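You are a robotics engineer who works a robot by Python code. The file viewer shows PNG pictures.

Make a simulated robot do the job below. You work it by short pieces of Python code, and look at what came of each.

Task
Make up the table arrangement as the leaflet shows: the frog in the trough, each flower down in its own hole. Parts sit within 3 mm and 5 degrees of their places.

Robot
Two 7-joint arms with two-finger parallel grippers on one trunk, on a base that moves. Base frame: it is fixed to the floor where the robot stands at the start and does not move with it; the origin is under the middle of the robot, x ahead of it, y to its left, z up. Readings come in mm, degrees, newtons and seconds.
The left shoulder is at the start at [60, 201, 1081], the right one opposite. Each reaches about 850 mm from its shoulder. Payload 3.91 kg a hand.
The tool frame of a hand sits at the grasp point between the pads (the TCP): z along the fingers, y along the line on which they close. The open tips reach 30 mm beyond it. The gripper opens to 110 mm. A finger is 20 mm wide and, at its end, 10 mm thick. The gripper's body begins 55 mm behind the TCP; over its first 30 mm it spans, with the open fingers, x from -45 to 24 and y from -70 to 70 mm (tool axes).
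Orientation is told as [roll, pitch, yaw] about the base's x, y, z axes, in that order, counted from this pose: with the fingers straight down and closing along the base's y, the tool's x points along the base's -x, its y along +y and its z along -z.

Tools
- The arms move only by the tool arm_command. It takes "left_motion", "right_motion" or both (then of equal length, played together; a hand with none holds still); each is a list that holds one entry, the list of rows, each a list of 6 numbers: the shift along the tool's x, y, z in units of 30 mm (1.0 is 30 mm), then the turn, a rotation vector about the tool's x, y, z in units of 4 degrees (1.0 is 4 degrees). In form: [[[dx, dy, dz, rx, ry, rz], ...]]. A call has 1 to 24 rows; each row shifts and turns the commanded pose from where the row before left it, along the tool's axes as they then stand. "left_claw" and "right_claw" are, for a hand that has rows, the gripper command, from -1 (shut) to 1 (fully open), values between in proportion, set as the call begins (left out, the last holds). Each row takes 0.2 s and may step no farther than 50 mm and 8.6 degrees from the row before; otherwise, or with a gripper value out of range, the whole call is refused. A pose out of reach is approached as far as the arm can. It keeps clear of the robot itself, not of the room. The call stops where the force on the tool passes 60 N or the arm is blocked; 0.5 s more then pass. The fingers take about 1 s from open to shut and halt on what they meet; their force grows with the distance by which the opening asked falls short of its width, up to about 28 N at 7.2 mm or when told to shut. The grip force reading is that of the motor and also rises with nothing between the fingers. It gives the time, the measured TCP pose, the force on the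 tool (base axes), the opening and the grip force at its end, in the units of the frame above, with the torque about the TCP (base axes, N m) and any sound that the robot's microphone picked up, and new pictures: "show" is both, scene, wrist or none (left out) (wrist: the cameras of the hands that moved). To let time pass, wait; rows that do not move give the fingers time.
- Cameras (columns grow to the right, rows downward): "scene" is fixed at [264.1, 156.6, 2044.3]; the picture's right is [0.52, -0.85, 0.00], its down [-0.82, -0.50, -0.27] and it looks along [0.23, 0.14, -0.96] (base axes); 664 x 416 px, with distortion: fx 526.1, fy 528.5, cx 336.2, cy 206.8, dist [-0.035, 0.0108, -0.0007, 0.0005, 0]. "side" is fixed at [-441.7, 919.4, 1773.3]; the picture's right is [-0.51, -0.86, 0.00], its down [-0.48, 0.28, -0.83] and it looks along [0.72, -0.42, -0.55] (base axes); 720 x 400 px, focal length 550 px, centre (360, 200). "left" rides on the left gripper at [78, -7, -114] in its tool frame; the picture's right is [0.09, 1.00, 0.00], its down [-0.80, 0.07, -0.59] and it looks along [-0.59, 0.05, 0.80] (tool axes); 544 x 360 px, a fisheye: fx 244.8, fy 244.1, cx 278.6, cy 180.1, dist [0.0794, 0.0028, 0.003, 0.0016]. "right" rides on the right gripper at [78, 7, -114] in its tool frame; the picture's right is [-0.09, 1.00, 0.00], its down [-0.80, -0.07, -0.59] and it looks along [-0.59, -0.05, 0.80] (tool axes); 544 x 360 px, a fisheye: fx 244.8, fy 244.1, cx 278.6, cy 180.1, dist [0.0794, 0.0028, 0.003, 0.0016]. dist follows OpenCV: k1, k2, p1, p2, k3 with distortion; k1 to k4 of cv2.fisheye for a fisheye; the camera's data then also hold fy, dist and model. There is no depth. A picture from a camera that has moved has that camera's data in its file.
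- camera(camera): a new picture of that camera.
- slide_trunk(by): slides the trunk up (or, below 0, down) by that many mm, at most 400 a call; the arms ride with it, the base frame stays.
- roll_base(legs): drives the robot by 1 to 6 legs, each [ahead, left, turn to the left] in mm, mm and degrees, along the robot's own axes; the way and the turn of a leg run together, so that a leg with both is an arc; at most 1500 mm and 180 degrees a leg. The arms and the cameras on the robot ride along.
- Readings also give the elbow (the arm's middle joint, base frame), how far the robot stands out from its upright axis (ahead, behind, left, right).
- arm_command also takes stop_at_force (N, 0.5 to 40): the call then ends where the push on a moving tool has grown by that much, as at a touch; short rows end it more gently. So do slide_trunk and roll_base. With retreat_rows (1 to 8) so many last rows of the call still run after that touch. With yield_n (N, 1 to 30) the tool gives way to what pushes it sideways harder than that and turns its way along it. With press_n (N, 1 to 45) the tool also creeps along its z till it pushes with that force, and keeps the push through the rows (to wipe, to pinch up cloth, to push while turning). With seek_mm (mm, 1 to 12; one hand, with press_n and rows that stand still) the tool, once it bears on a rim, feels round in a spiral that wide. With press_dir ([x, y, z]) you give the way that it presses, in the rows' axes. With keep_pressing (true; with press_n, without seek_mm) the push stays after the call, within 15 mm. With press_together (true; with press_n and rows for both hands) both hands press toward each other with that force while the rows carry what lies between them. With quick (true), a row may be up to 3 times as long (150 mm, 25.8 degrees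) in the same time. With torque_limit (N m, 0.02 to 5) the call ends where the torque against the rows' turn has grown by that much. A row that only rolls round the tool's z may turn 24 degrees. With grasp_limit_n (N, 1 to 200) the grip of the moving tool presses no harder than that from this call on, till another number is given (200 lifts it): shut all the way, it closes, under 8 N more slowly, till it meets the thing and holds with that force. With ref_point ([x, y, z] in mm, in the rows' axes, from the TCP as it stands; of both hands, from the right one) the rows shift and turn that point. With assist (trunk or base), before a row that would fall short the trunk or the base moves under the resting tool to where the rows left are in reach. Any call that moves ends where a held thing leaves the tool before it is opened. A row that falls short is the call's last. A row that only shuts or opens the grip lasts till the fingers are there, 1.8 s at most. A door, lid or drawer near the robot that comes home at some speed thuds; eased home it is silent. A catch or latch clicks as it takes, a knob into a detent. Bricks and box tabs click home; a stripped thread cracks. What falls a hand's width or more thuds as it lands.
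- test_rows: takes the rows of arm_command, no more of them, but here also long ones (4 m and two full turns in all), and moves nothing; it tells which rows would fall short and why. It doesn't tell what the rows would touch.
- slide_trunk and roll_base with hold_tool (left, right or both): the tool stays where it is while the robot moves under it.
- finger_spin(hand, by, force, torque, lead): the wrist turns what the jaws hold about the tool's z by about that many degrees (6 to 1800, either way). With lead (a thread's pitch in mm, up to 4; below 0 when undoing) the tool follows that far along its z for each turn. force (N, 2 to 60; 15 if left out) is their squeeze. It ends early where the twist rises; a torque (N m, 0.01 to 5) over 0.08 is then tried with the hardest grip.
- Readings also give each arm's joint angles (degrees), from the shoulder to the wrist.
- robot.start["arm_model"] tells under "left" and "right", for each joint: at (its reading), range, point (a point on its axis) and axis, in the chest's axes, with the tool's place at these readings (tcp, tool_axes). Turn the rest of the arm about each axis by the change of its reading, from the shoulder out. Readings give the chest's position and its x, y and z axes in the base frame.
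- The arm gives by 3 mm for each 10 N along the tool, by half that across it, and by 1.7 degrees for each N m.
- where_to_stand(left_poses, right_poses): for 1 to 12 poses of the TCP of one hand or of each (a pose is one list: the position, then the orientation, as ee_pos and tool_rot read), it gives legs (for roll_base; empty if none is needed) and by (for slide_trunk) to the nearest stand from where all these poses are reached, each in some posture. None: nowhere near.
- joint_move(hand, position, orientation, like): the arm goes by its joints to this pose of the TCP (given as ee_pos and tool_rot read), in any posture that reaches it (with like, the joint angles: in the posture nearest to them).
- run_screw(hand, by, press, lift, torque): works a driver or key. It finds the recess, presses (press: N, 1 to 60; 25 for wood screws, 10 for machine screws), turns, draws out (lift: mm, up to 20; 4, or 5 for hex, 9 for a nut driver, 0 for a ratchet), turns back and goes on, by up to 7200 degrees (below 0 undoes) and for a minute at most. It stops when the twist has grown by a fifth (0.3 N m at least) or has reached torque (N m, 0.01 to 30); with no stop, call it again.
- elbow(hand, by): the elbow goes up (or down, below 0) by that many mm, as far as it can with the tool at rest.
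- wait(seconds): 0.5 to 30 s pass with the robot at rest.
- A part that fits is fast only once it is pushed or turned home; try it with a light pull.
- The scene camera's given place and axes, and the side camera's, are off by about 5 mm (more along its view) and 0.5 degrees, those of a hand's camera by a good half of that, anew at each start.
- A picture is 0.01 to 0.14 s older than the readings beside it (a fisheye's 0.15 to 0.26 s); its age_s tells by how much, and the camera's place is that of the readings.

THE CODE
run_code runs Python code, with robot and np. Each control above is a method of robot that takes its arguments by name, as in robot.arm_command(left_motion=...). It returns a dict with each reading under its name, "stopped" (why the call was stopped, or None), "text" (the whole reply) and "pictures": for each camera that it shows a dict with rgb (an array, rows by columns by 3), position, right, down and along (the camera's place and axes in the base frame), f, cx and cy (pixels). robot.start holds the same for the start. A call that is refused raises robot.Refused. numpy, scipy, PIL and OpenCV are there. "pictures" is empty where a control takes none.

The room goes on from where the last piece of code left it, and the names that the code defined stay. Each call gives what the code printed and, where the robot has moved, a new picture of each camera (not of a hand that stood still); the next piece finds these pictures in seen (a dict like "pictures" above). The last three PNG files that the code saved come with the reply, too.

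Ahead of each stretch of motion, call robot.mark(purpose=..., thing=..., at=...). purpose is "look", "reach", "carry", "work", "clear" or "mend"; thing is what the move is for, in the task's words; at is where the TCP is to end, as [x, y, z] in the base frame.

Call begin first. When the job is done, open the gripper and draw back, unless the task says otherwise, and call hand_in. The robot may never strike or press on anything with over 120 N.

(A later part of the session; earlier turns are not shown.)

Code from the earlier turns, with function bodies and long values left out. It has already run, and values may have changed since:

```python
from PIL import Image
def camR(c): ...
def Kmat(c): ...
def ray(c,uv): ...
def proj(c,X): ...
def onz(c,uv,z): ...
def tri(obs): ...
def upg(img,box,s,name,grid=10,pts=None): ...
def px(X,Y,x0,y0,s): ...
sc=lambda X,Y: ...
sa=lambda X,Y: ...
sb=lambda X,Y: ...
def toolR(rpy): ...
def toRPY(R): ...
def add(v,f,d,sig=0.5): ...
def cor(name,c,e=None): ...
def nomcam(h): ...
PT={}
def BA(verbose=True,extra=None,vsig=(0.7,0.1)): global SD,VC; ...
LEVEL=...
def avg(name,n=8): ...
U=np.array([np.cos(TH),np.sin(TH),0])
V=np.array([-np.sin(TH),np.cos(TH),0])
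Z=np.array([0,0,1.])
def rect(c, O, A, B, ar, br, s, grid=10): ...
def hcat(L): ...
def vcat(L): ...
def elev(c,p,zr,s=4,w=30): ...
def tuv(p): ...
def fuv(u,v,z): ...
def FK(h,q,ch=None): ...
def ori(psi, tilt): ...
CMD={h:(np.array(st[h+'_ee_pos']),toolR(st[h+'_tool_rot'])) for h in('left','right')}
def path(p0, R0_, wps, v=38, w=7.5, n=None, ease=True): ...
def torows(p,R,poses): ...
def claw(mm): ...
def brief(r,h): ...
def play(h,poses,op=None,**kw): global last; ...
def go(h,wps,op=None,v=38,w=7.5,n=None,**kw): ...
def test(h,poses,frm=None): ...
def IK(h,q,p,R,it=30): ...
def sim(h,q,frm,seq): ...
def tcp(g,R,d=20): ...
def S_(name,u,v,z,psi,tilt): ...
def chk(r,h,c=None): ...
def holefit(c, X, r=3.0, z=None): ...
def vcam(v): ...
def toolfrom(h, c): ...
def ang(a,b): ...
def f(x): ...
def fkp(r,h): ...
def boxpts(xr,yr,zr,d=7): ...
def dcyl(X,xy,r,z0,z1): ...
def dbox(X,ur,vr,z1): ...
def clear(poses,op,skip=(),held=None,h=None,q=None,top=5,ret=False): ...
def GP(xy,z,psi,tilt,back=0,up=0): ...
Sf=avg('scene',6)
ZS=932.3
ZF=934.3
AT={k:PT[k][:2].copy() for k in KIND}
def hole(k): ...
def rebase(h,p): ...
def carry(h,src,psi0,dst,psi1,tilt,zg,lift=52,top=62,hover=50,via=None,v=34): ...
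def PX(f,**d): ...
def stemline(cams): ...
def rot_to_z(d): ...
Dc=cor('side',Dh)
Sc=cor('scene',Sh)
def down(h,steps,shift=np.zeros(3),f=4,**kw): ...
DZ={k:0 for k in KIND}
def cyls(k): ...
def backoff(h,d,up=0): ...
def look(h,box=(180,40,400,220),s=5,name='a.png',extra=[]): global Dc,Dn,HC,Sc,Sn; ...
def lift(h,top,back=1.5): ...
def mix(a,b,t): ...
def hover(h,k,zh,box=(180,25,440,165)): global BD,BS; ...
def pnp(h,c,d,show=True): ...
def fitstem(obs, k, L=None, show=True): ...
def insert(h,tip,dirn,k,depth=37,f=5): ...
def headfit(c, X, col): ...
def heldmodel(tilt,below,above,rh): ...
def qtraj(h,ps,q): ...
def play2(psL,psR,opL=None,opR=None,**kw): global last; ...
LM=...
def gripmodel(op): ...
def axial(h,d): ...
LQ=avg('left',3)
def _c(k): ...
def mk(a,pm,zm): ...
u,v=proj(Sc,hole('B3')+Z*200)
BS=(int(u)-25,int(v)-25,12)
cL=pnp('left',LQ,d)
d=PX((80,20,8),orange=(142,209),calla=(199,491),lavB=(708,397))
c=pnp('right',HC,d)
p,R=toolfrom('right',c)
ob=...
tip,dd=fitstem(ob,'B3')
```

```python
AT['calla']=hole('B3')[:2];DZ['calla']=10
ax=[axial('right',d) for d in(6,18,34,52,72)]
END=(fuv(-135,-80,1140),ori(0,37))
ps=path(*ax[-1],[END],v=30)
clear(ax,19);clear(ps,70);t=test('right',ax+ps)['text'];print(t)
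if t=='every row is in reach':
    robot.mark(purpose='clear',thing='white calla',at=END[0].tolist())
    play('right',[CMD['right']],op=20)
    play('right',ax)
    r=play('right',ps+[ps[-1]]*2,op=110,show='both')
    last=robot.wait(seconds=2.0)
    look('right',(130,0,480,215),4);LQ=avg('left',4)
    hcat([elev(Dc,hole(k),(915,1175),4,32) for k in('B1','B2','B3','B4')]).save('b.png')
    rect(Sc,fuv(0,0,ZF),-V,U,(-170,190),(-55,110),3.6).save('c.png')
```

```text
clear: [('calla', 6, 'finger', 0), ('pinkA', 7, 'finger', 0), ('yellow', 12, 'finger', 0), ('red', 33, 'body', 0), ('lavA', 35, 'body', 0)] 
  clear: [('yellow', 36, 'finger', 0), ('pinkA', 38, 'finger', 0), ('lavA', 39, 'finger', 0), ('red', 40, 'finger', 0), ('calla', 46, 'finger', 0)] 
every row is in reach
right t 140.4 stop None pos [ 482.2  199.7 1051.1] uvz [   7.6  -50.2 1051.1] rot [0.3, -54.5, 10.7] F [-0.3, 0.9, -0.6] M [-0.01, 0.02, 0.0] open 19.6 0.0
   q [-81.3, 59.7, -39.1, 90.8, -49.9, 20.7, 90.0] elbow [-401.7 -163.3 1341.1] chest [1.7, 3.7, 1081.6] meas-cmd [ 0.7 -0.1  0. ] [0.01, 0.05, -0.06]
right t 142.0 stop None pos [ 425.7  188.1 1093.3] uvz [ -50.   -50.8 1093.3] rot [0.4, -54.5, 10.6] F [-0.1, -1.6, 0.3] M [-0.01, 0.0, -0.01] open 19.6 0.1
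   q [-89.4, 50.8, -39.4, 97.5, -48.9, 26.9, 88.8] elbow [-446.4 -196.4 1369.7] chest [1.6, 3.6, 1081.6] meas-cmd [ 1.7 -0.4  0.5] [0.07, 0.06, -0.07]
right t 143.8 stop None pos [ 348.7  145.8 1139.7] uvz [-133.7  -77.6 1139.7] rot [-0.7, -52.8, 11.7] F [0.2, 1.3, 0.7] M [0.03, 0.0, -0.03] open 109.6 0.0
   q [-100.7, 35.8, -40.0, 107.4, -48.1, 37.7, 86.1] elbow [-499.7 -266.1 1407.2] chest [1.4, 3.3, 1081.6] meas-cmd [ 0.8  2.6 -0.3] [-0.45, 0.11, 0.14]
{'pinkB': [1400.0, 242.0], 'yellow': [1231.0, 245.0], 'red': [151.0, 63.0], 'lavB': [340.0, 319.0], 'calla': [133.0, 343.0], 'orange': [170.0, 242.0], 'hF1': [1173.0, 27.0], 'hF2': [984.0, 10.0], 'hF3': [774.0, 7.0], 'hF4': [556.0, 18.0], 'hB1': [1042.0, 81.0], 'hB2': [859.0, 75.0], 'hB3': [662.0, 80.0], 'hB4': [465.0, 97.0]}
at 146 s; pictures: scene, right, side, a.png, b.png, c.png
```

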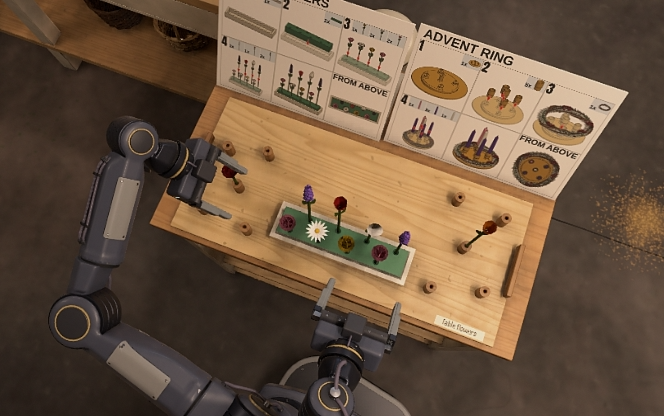

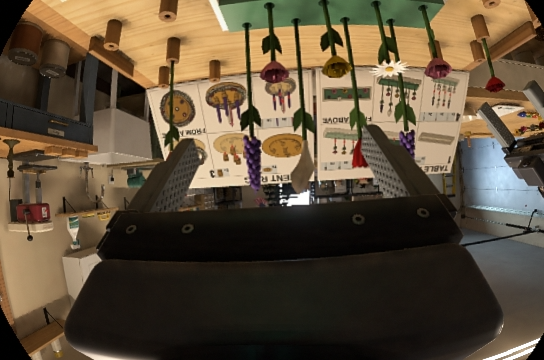

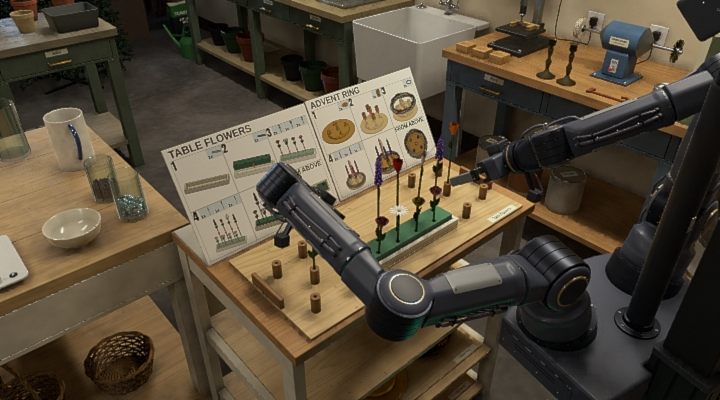

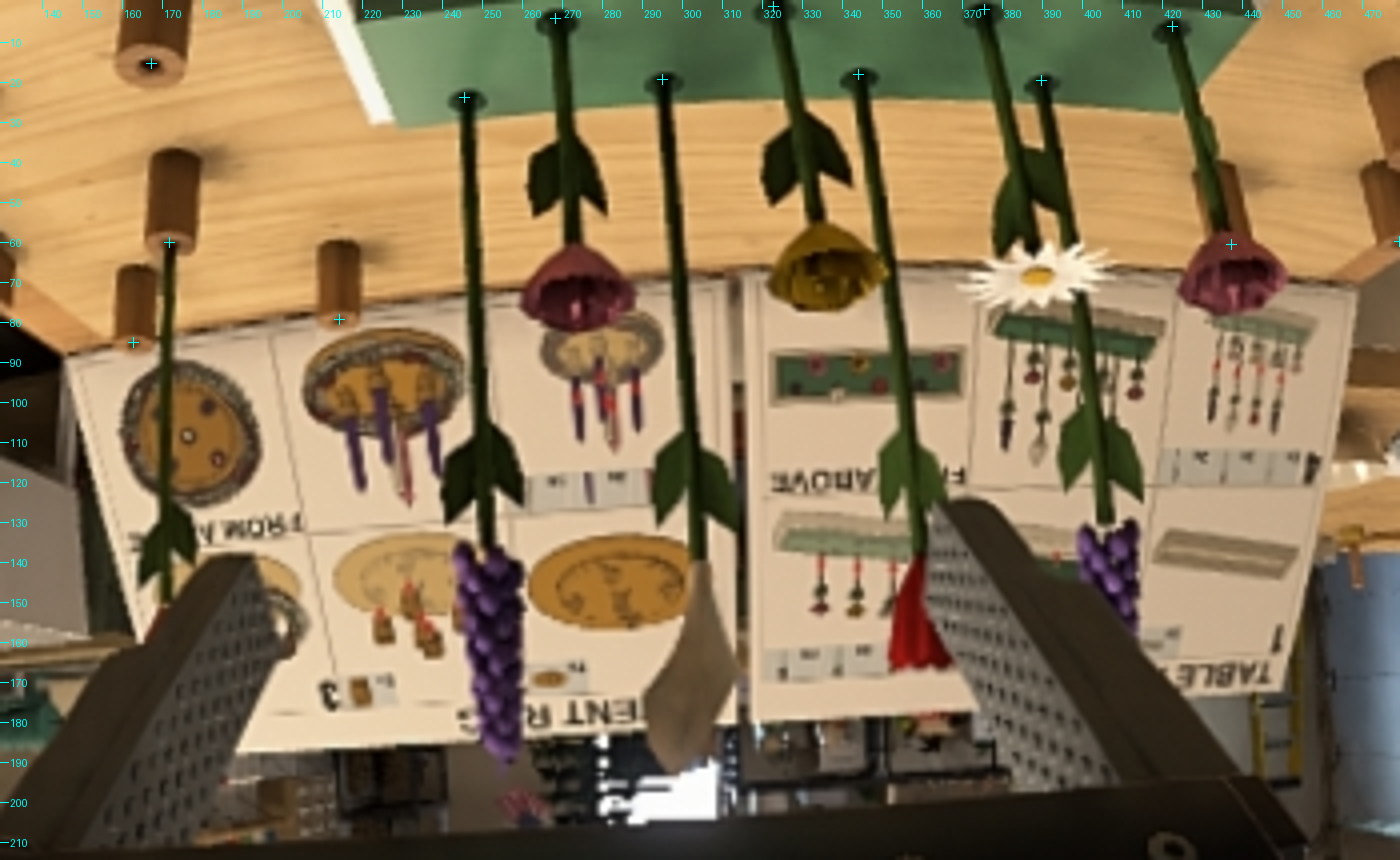

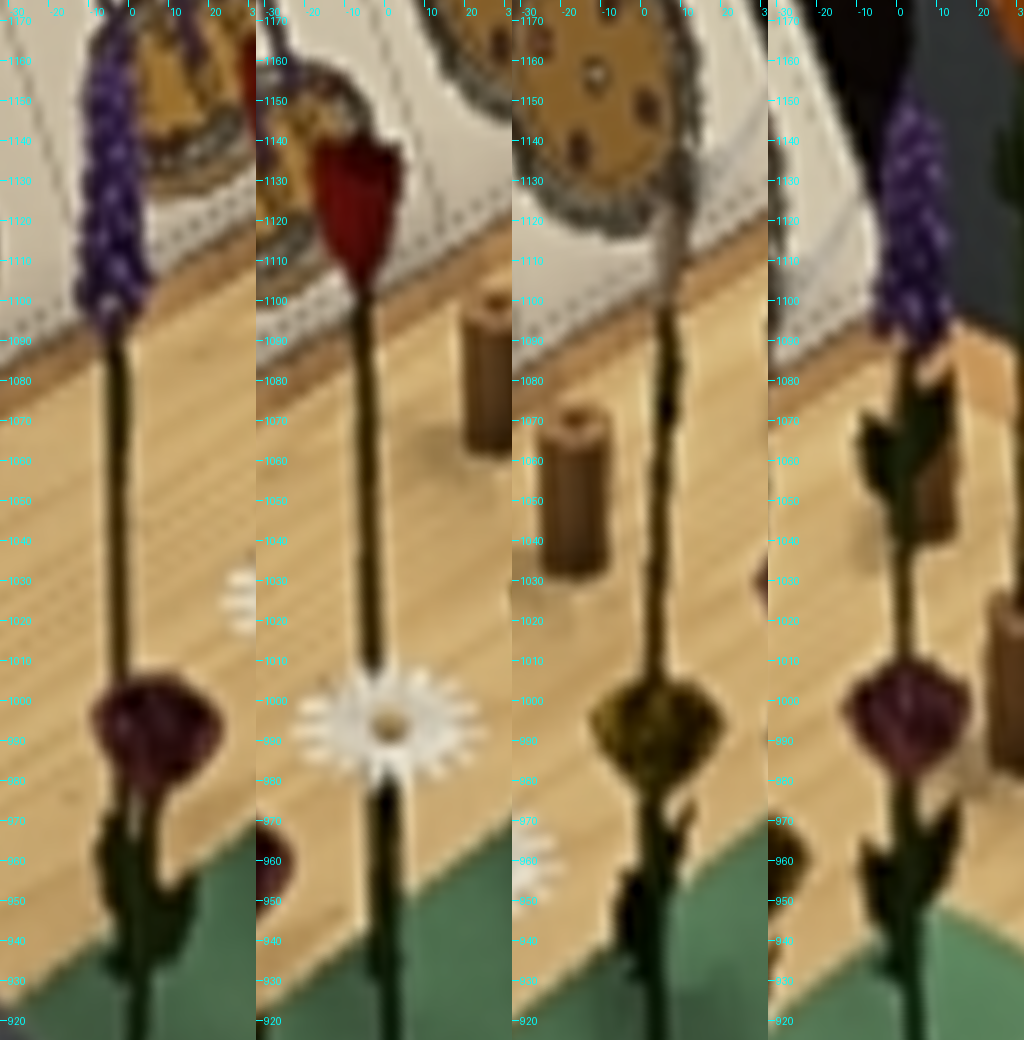

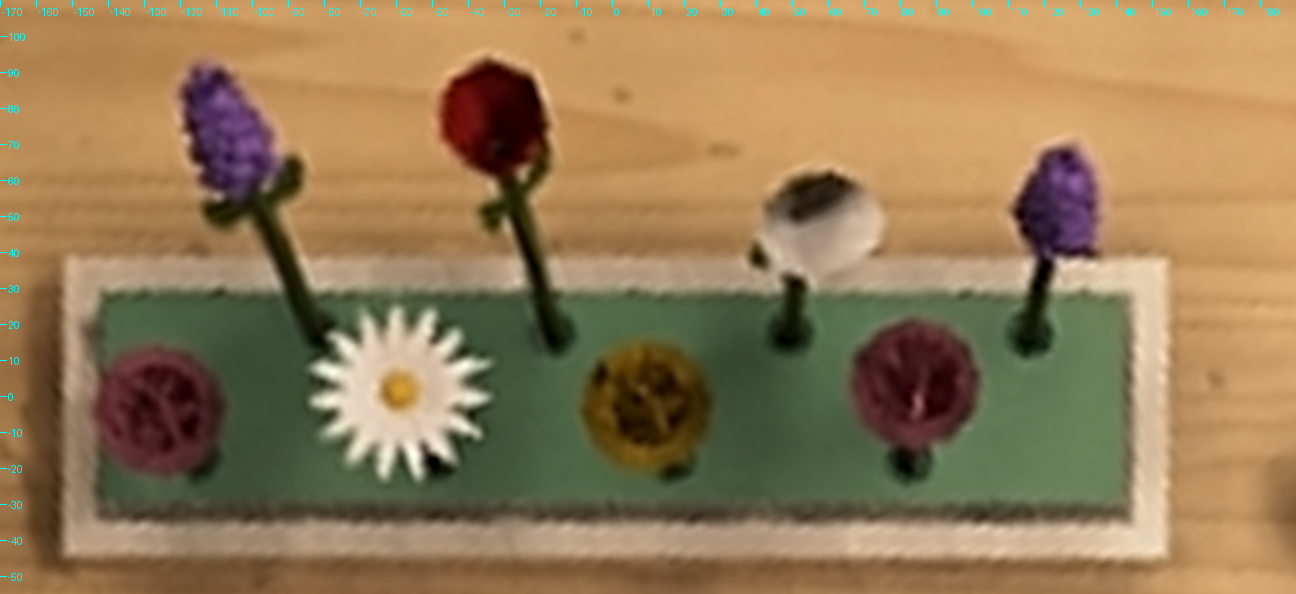

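```python
c=pnp('right',HC,PX((130,0,4),red=(151,66),lavB=(339,319),calla=(134,344),orange=(171,243),hB4=(468,101),hB3=(664,83),hB2=(860,79),hB1=(1042,85),hF4=(558,22),hF1=(1171,30)))
def sidepx(k,lat,z):
    p=hole(k);d=p-Dc['position'];d[2]=0;d/=np.linalg.norm(d);A=np.cross(d,Z)
    return proj(Dc,np.array([p[0],p[1],z])+lat*A)
for k,uv,sd in [('B1',(1105,524),(-3.5,1091)),('B2',(919,555),(-5.5,1101)),('B3',(699,562),(6.5,1098)),('B4',(487,547),(4,1088)),('F1',(1219,232),(5,1012)),('F2',(1038,276),(-1.5,1027)),('F3',(818,224),(-.5,1010)),('F4',(574,245),(-2.5,1012))]:
    X,e=tri([(c,px(*uv,130,0,4)),(Dc,sidepx(k,*sd))]);d=tuv(X)-tuv(hole(k))
    print(k,'off',d[:2],'z %.1f'%X[2],'lean %.1f'%np.degrees(np.arctan(np.hypot(*d[:2])/(X[2]-918))),e)
vcat([hcat([elev(c,hole(k),(925,1175),3,30) for k in('B1','B2','B3','B4','F1','F2','F3','F4')])]).save('a.png')
S0=cor('scene',Sf)
vcat([rect(x,fuv(0,0,ZS),-V,U,(-400,400),(-110,230),1.5,50) for x in(S0,Sc)]).save('b.png')
```

```text
pnp [-1.31, -1.3, -1.42, -0.13, 0.15, 0.02] res {'red': [0.6, -0.0], 'lavB': [0.2, 0.2], 'calla': [-0.1, -0.1], 'orange': [-0.1, 0.1], 'hB4': [-0.4, -0.2], 'hB3': [-0.1, 0.0], 'hB2': [-0.2, -0.1], 'hB1': [-0.1, -0.2], 'hF4': [-0.1, 0.0], 'hF1': [0.3, 0.2]}
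B1 off [ 5.6 -0.6] z 1090.6 lean 1.9 [array([ 0.7, -1.4]), array([ 0. , -0.9])]
B2 off [6.6 1. ] z 1099.6 lean 2.1 [array([ 0.3, -0.6]), array([ 0. , -0.3])]
B3 off [-7.  -2.1] z 1100.7 lean 2.3 [array([ 0.3, -0.6]), array([ 0.1, -0.3])]
B4 off [-7.5  2.6] z 1092.3 lean 2.6 [array([ 0.2, -0.4]), array([ 0.1, -0.2])]
F1 off [-2.9 -4.2] z 1011.1 lean 3.1 [array([-0. ,  0.1]), array([0. , 0.1])]
F2 off [1.7 0.4] z 1026.4 lean 0.9 [array([-0.,  0.]), array([0., 0.])]
F3 off [-1.8  2.8] z 1011.9 lean 2.0 [array([-0.1,  0.2]), array([0. , 0.1])]
F4 off [2.7 0.7] z 1011.6 lean 1.7 [array([ 0.1, -0.3]), array([-0. , -0.1])]
at 146 s; pictures: a.png, b.png
```

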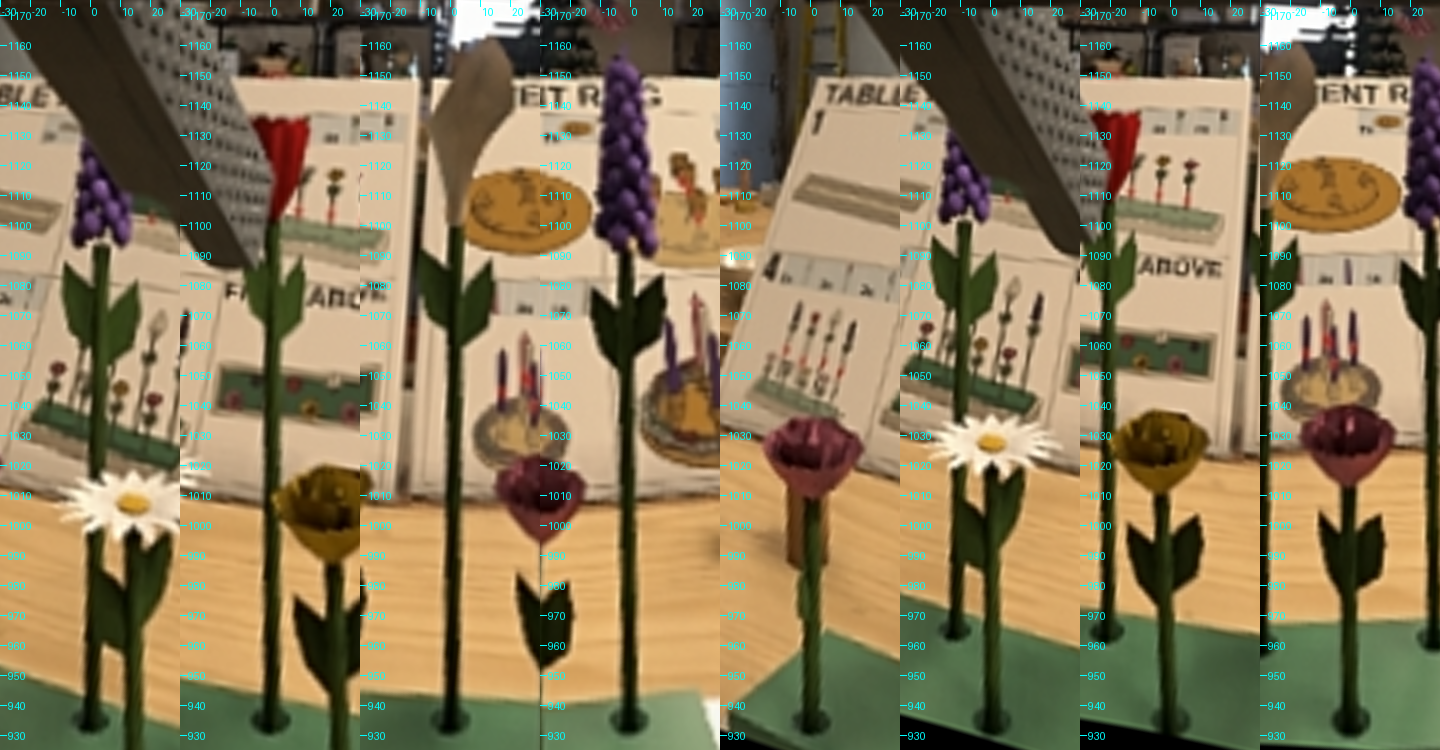

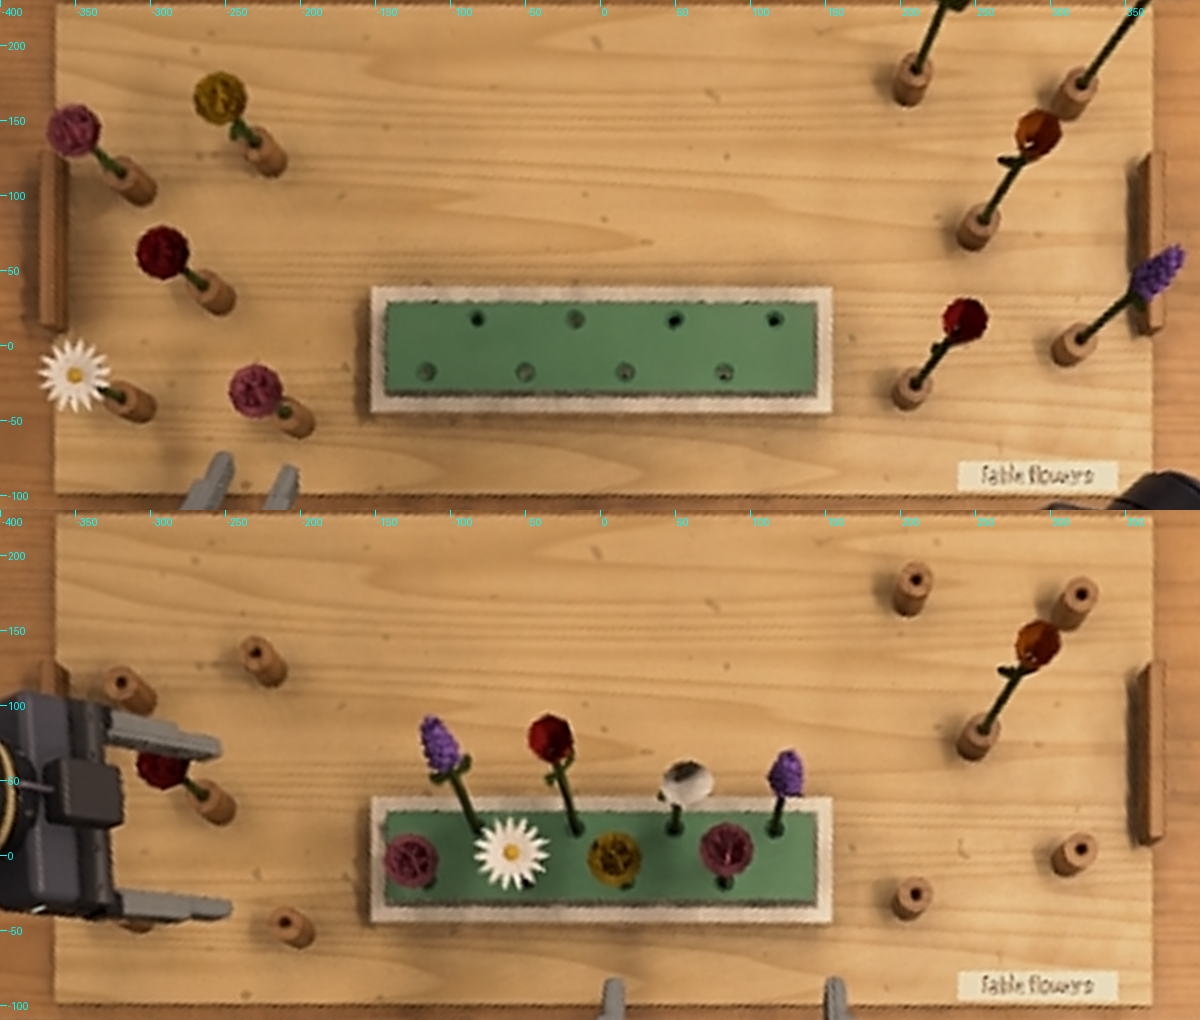

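```python
ENDL=(fuv(-75,290,1170),ori(-70,52))
ps=path(*CMD['left'],[ENDL],v=30);clear(ps,110);t=test('left',ps)['text'];print(t)
if t=='every row is in reach':
    robot.mark(purpose='clear',thing='table arrangement',at=ENDL[0].tolist())
    r=play('left',ps+[ps[-1]]*2,op=110,show='both')
    Sz=cor('scene',avg('scene',4));Dz=avg('side',4)
    vcat([rect(x,fuv(0,0,ZS),-V,U,(-400,400),(-110,230),1.5,50) for x in(Sc,Sz)]).save('b.png')
    upg(Dz['rgb'],(260,110,510,320),5,'a.png',grid=0)
```

```text
clear: [('dark', 32, 'finger', 0), ('pinkB', 101, 'finger', 0), ('stand_dark', 123, 'finger', 0), ('stand_pinkA', 124, 'finger', 0), ('lavB', 133, 'finger', 0)] 
every row is in reach
left t 147.9 stop None pos [ 337.6  519.3 1169.5] uvz [ -73.3  291.1 1169.5] rot [0.0, -38.1, -58.8] F [-0.5, -0.3, 0.5] M [0.02, -0.03, 0.0] open 110.1 0.0
   q [-79.5, -50.3, -65.3, 69.0, -38.0, 105.4, -67.6] elbow [-392.8  348.5 1196. ] chest [0.4, 1.6, 1081.2] meas-cmd [ 1.4  1.4 -0.5] [-0.09, -0.05, 0.2]
at 148 s; pictures: scene, left, side, b.png, a.png
```

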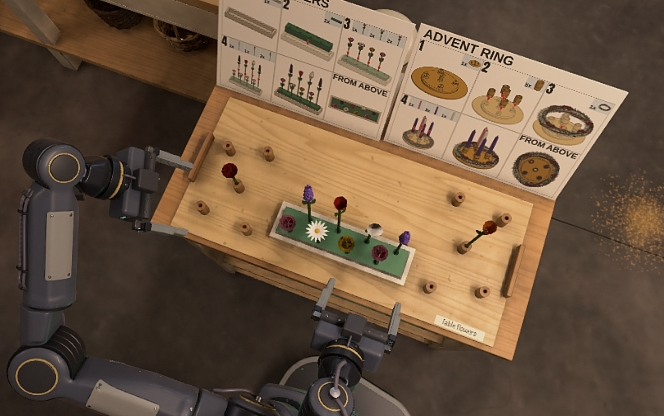

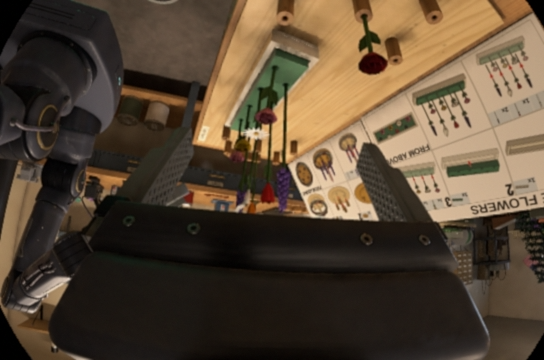

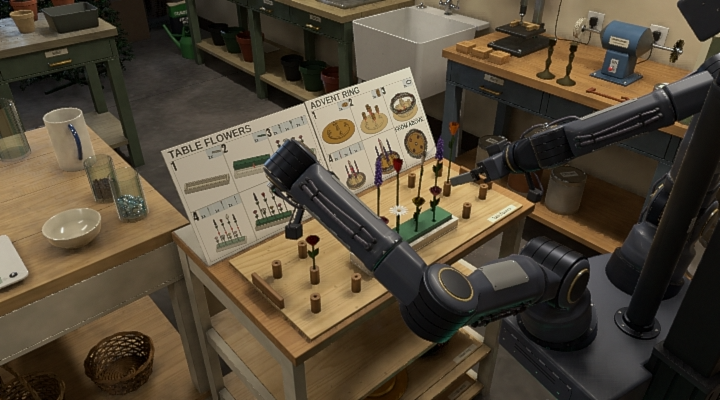

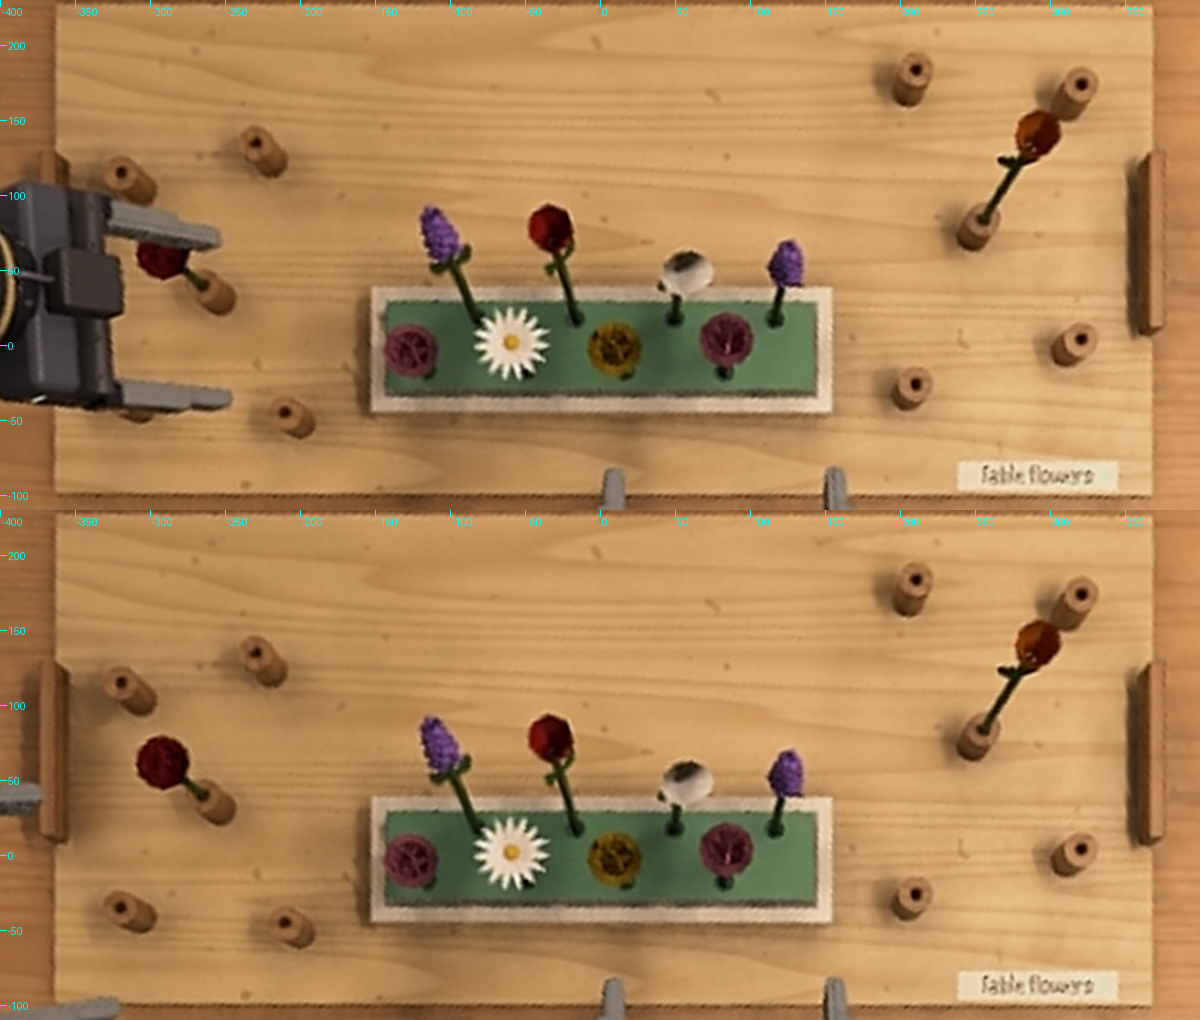

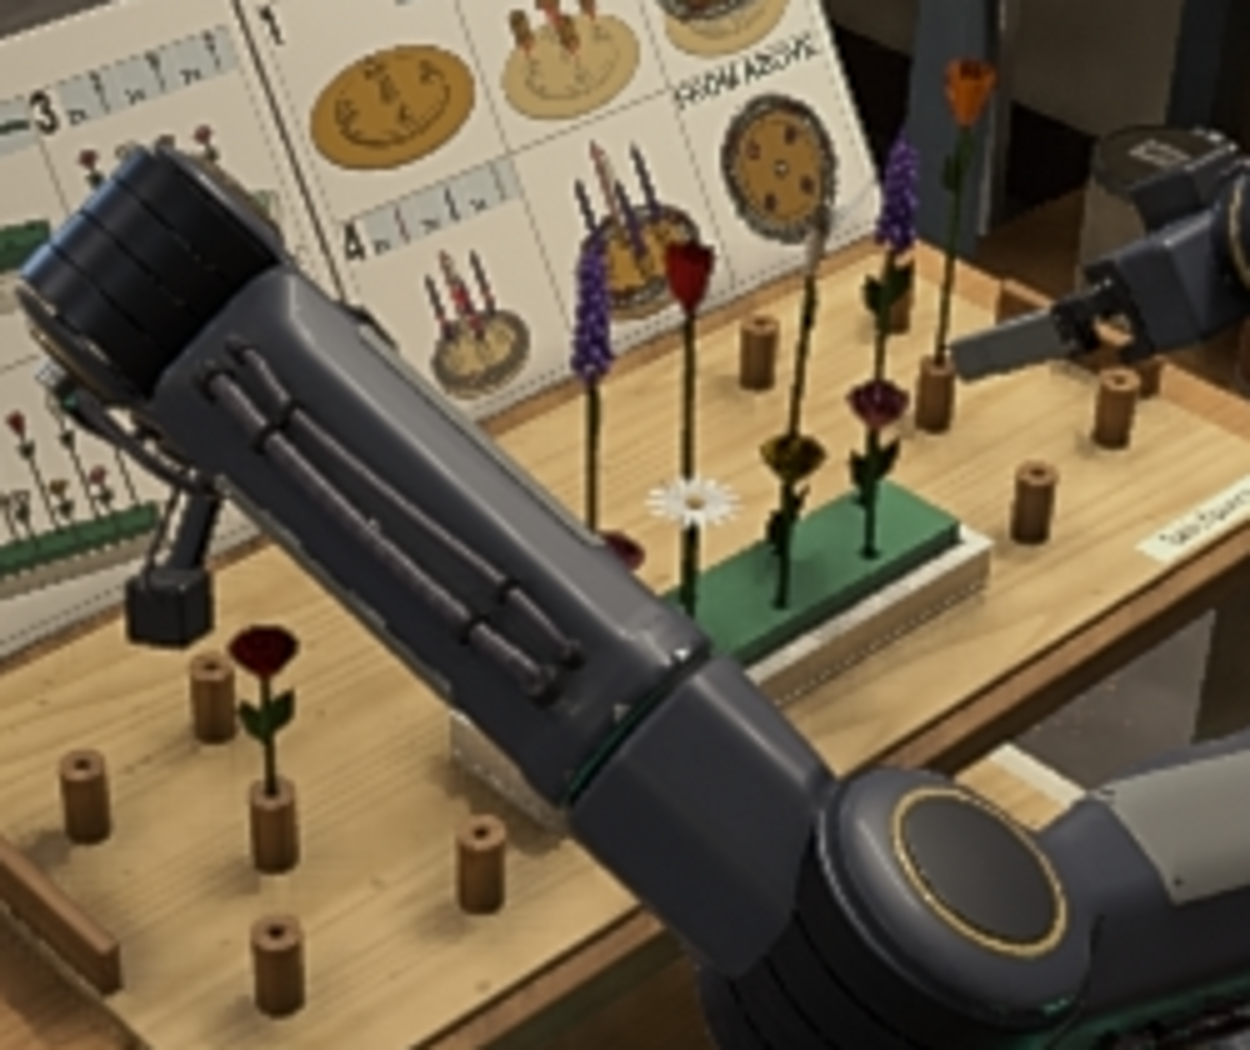

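Request:
hand_in()

```text
Handed in.
```

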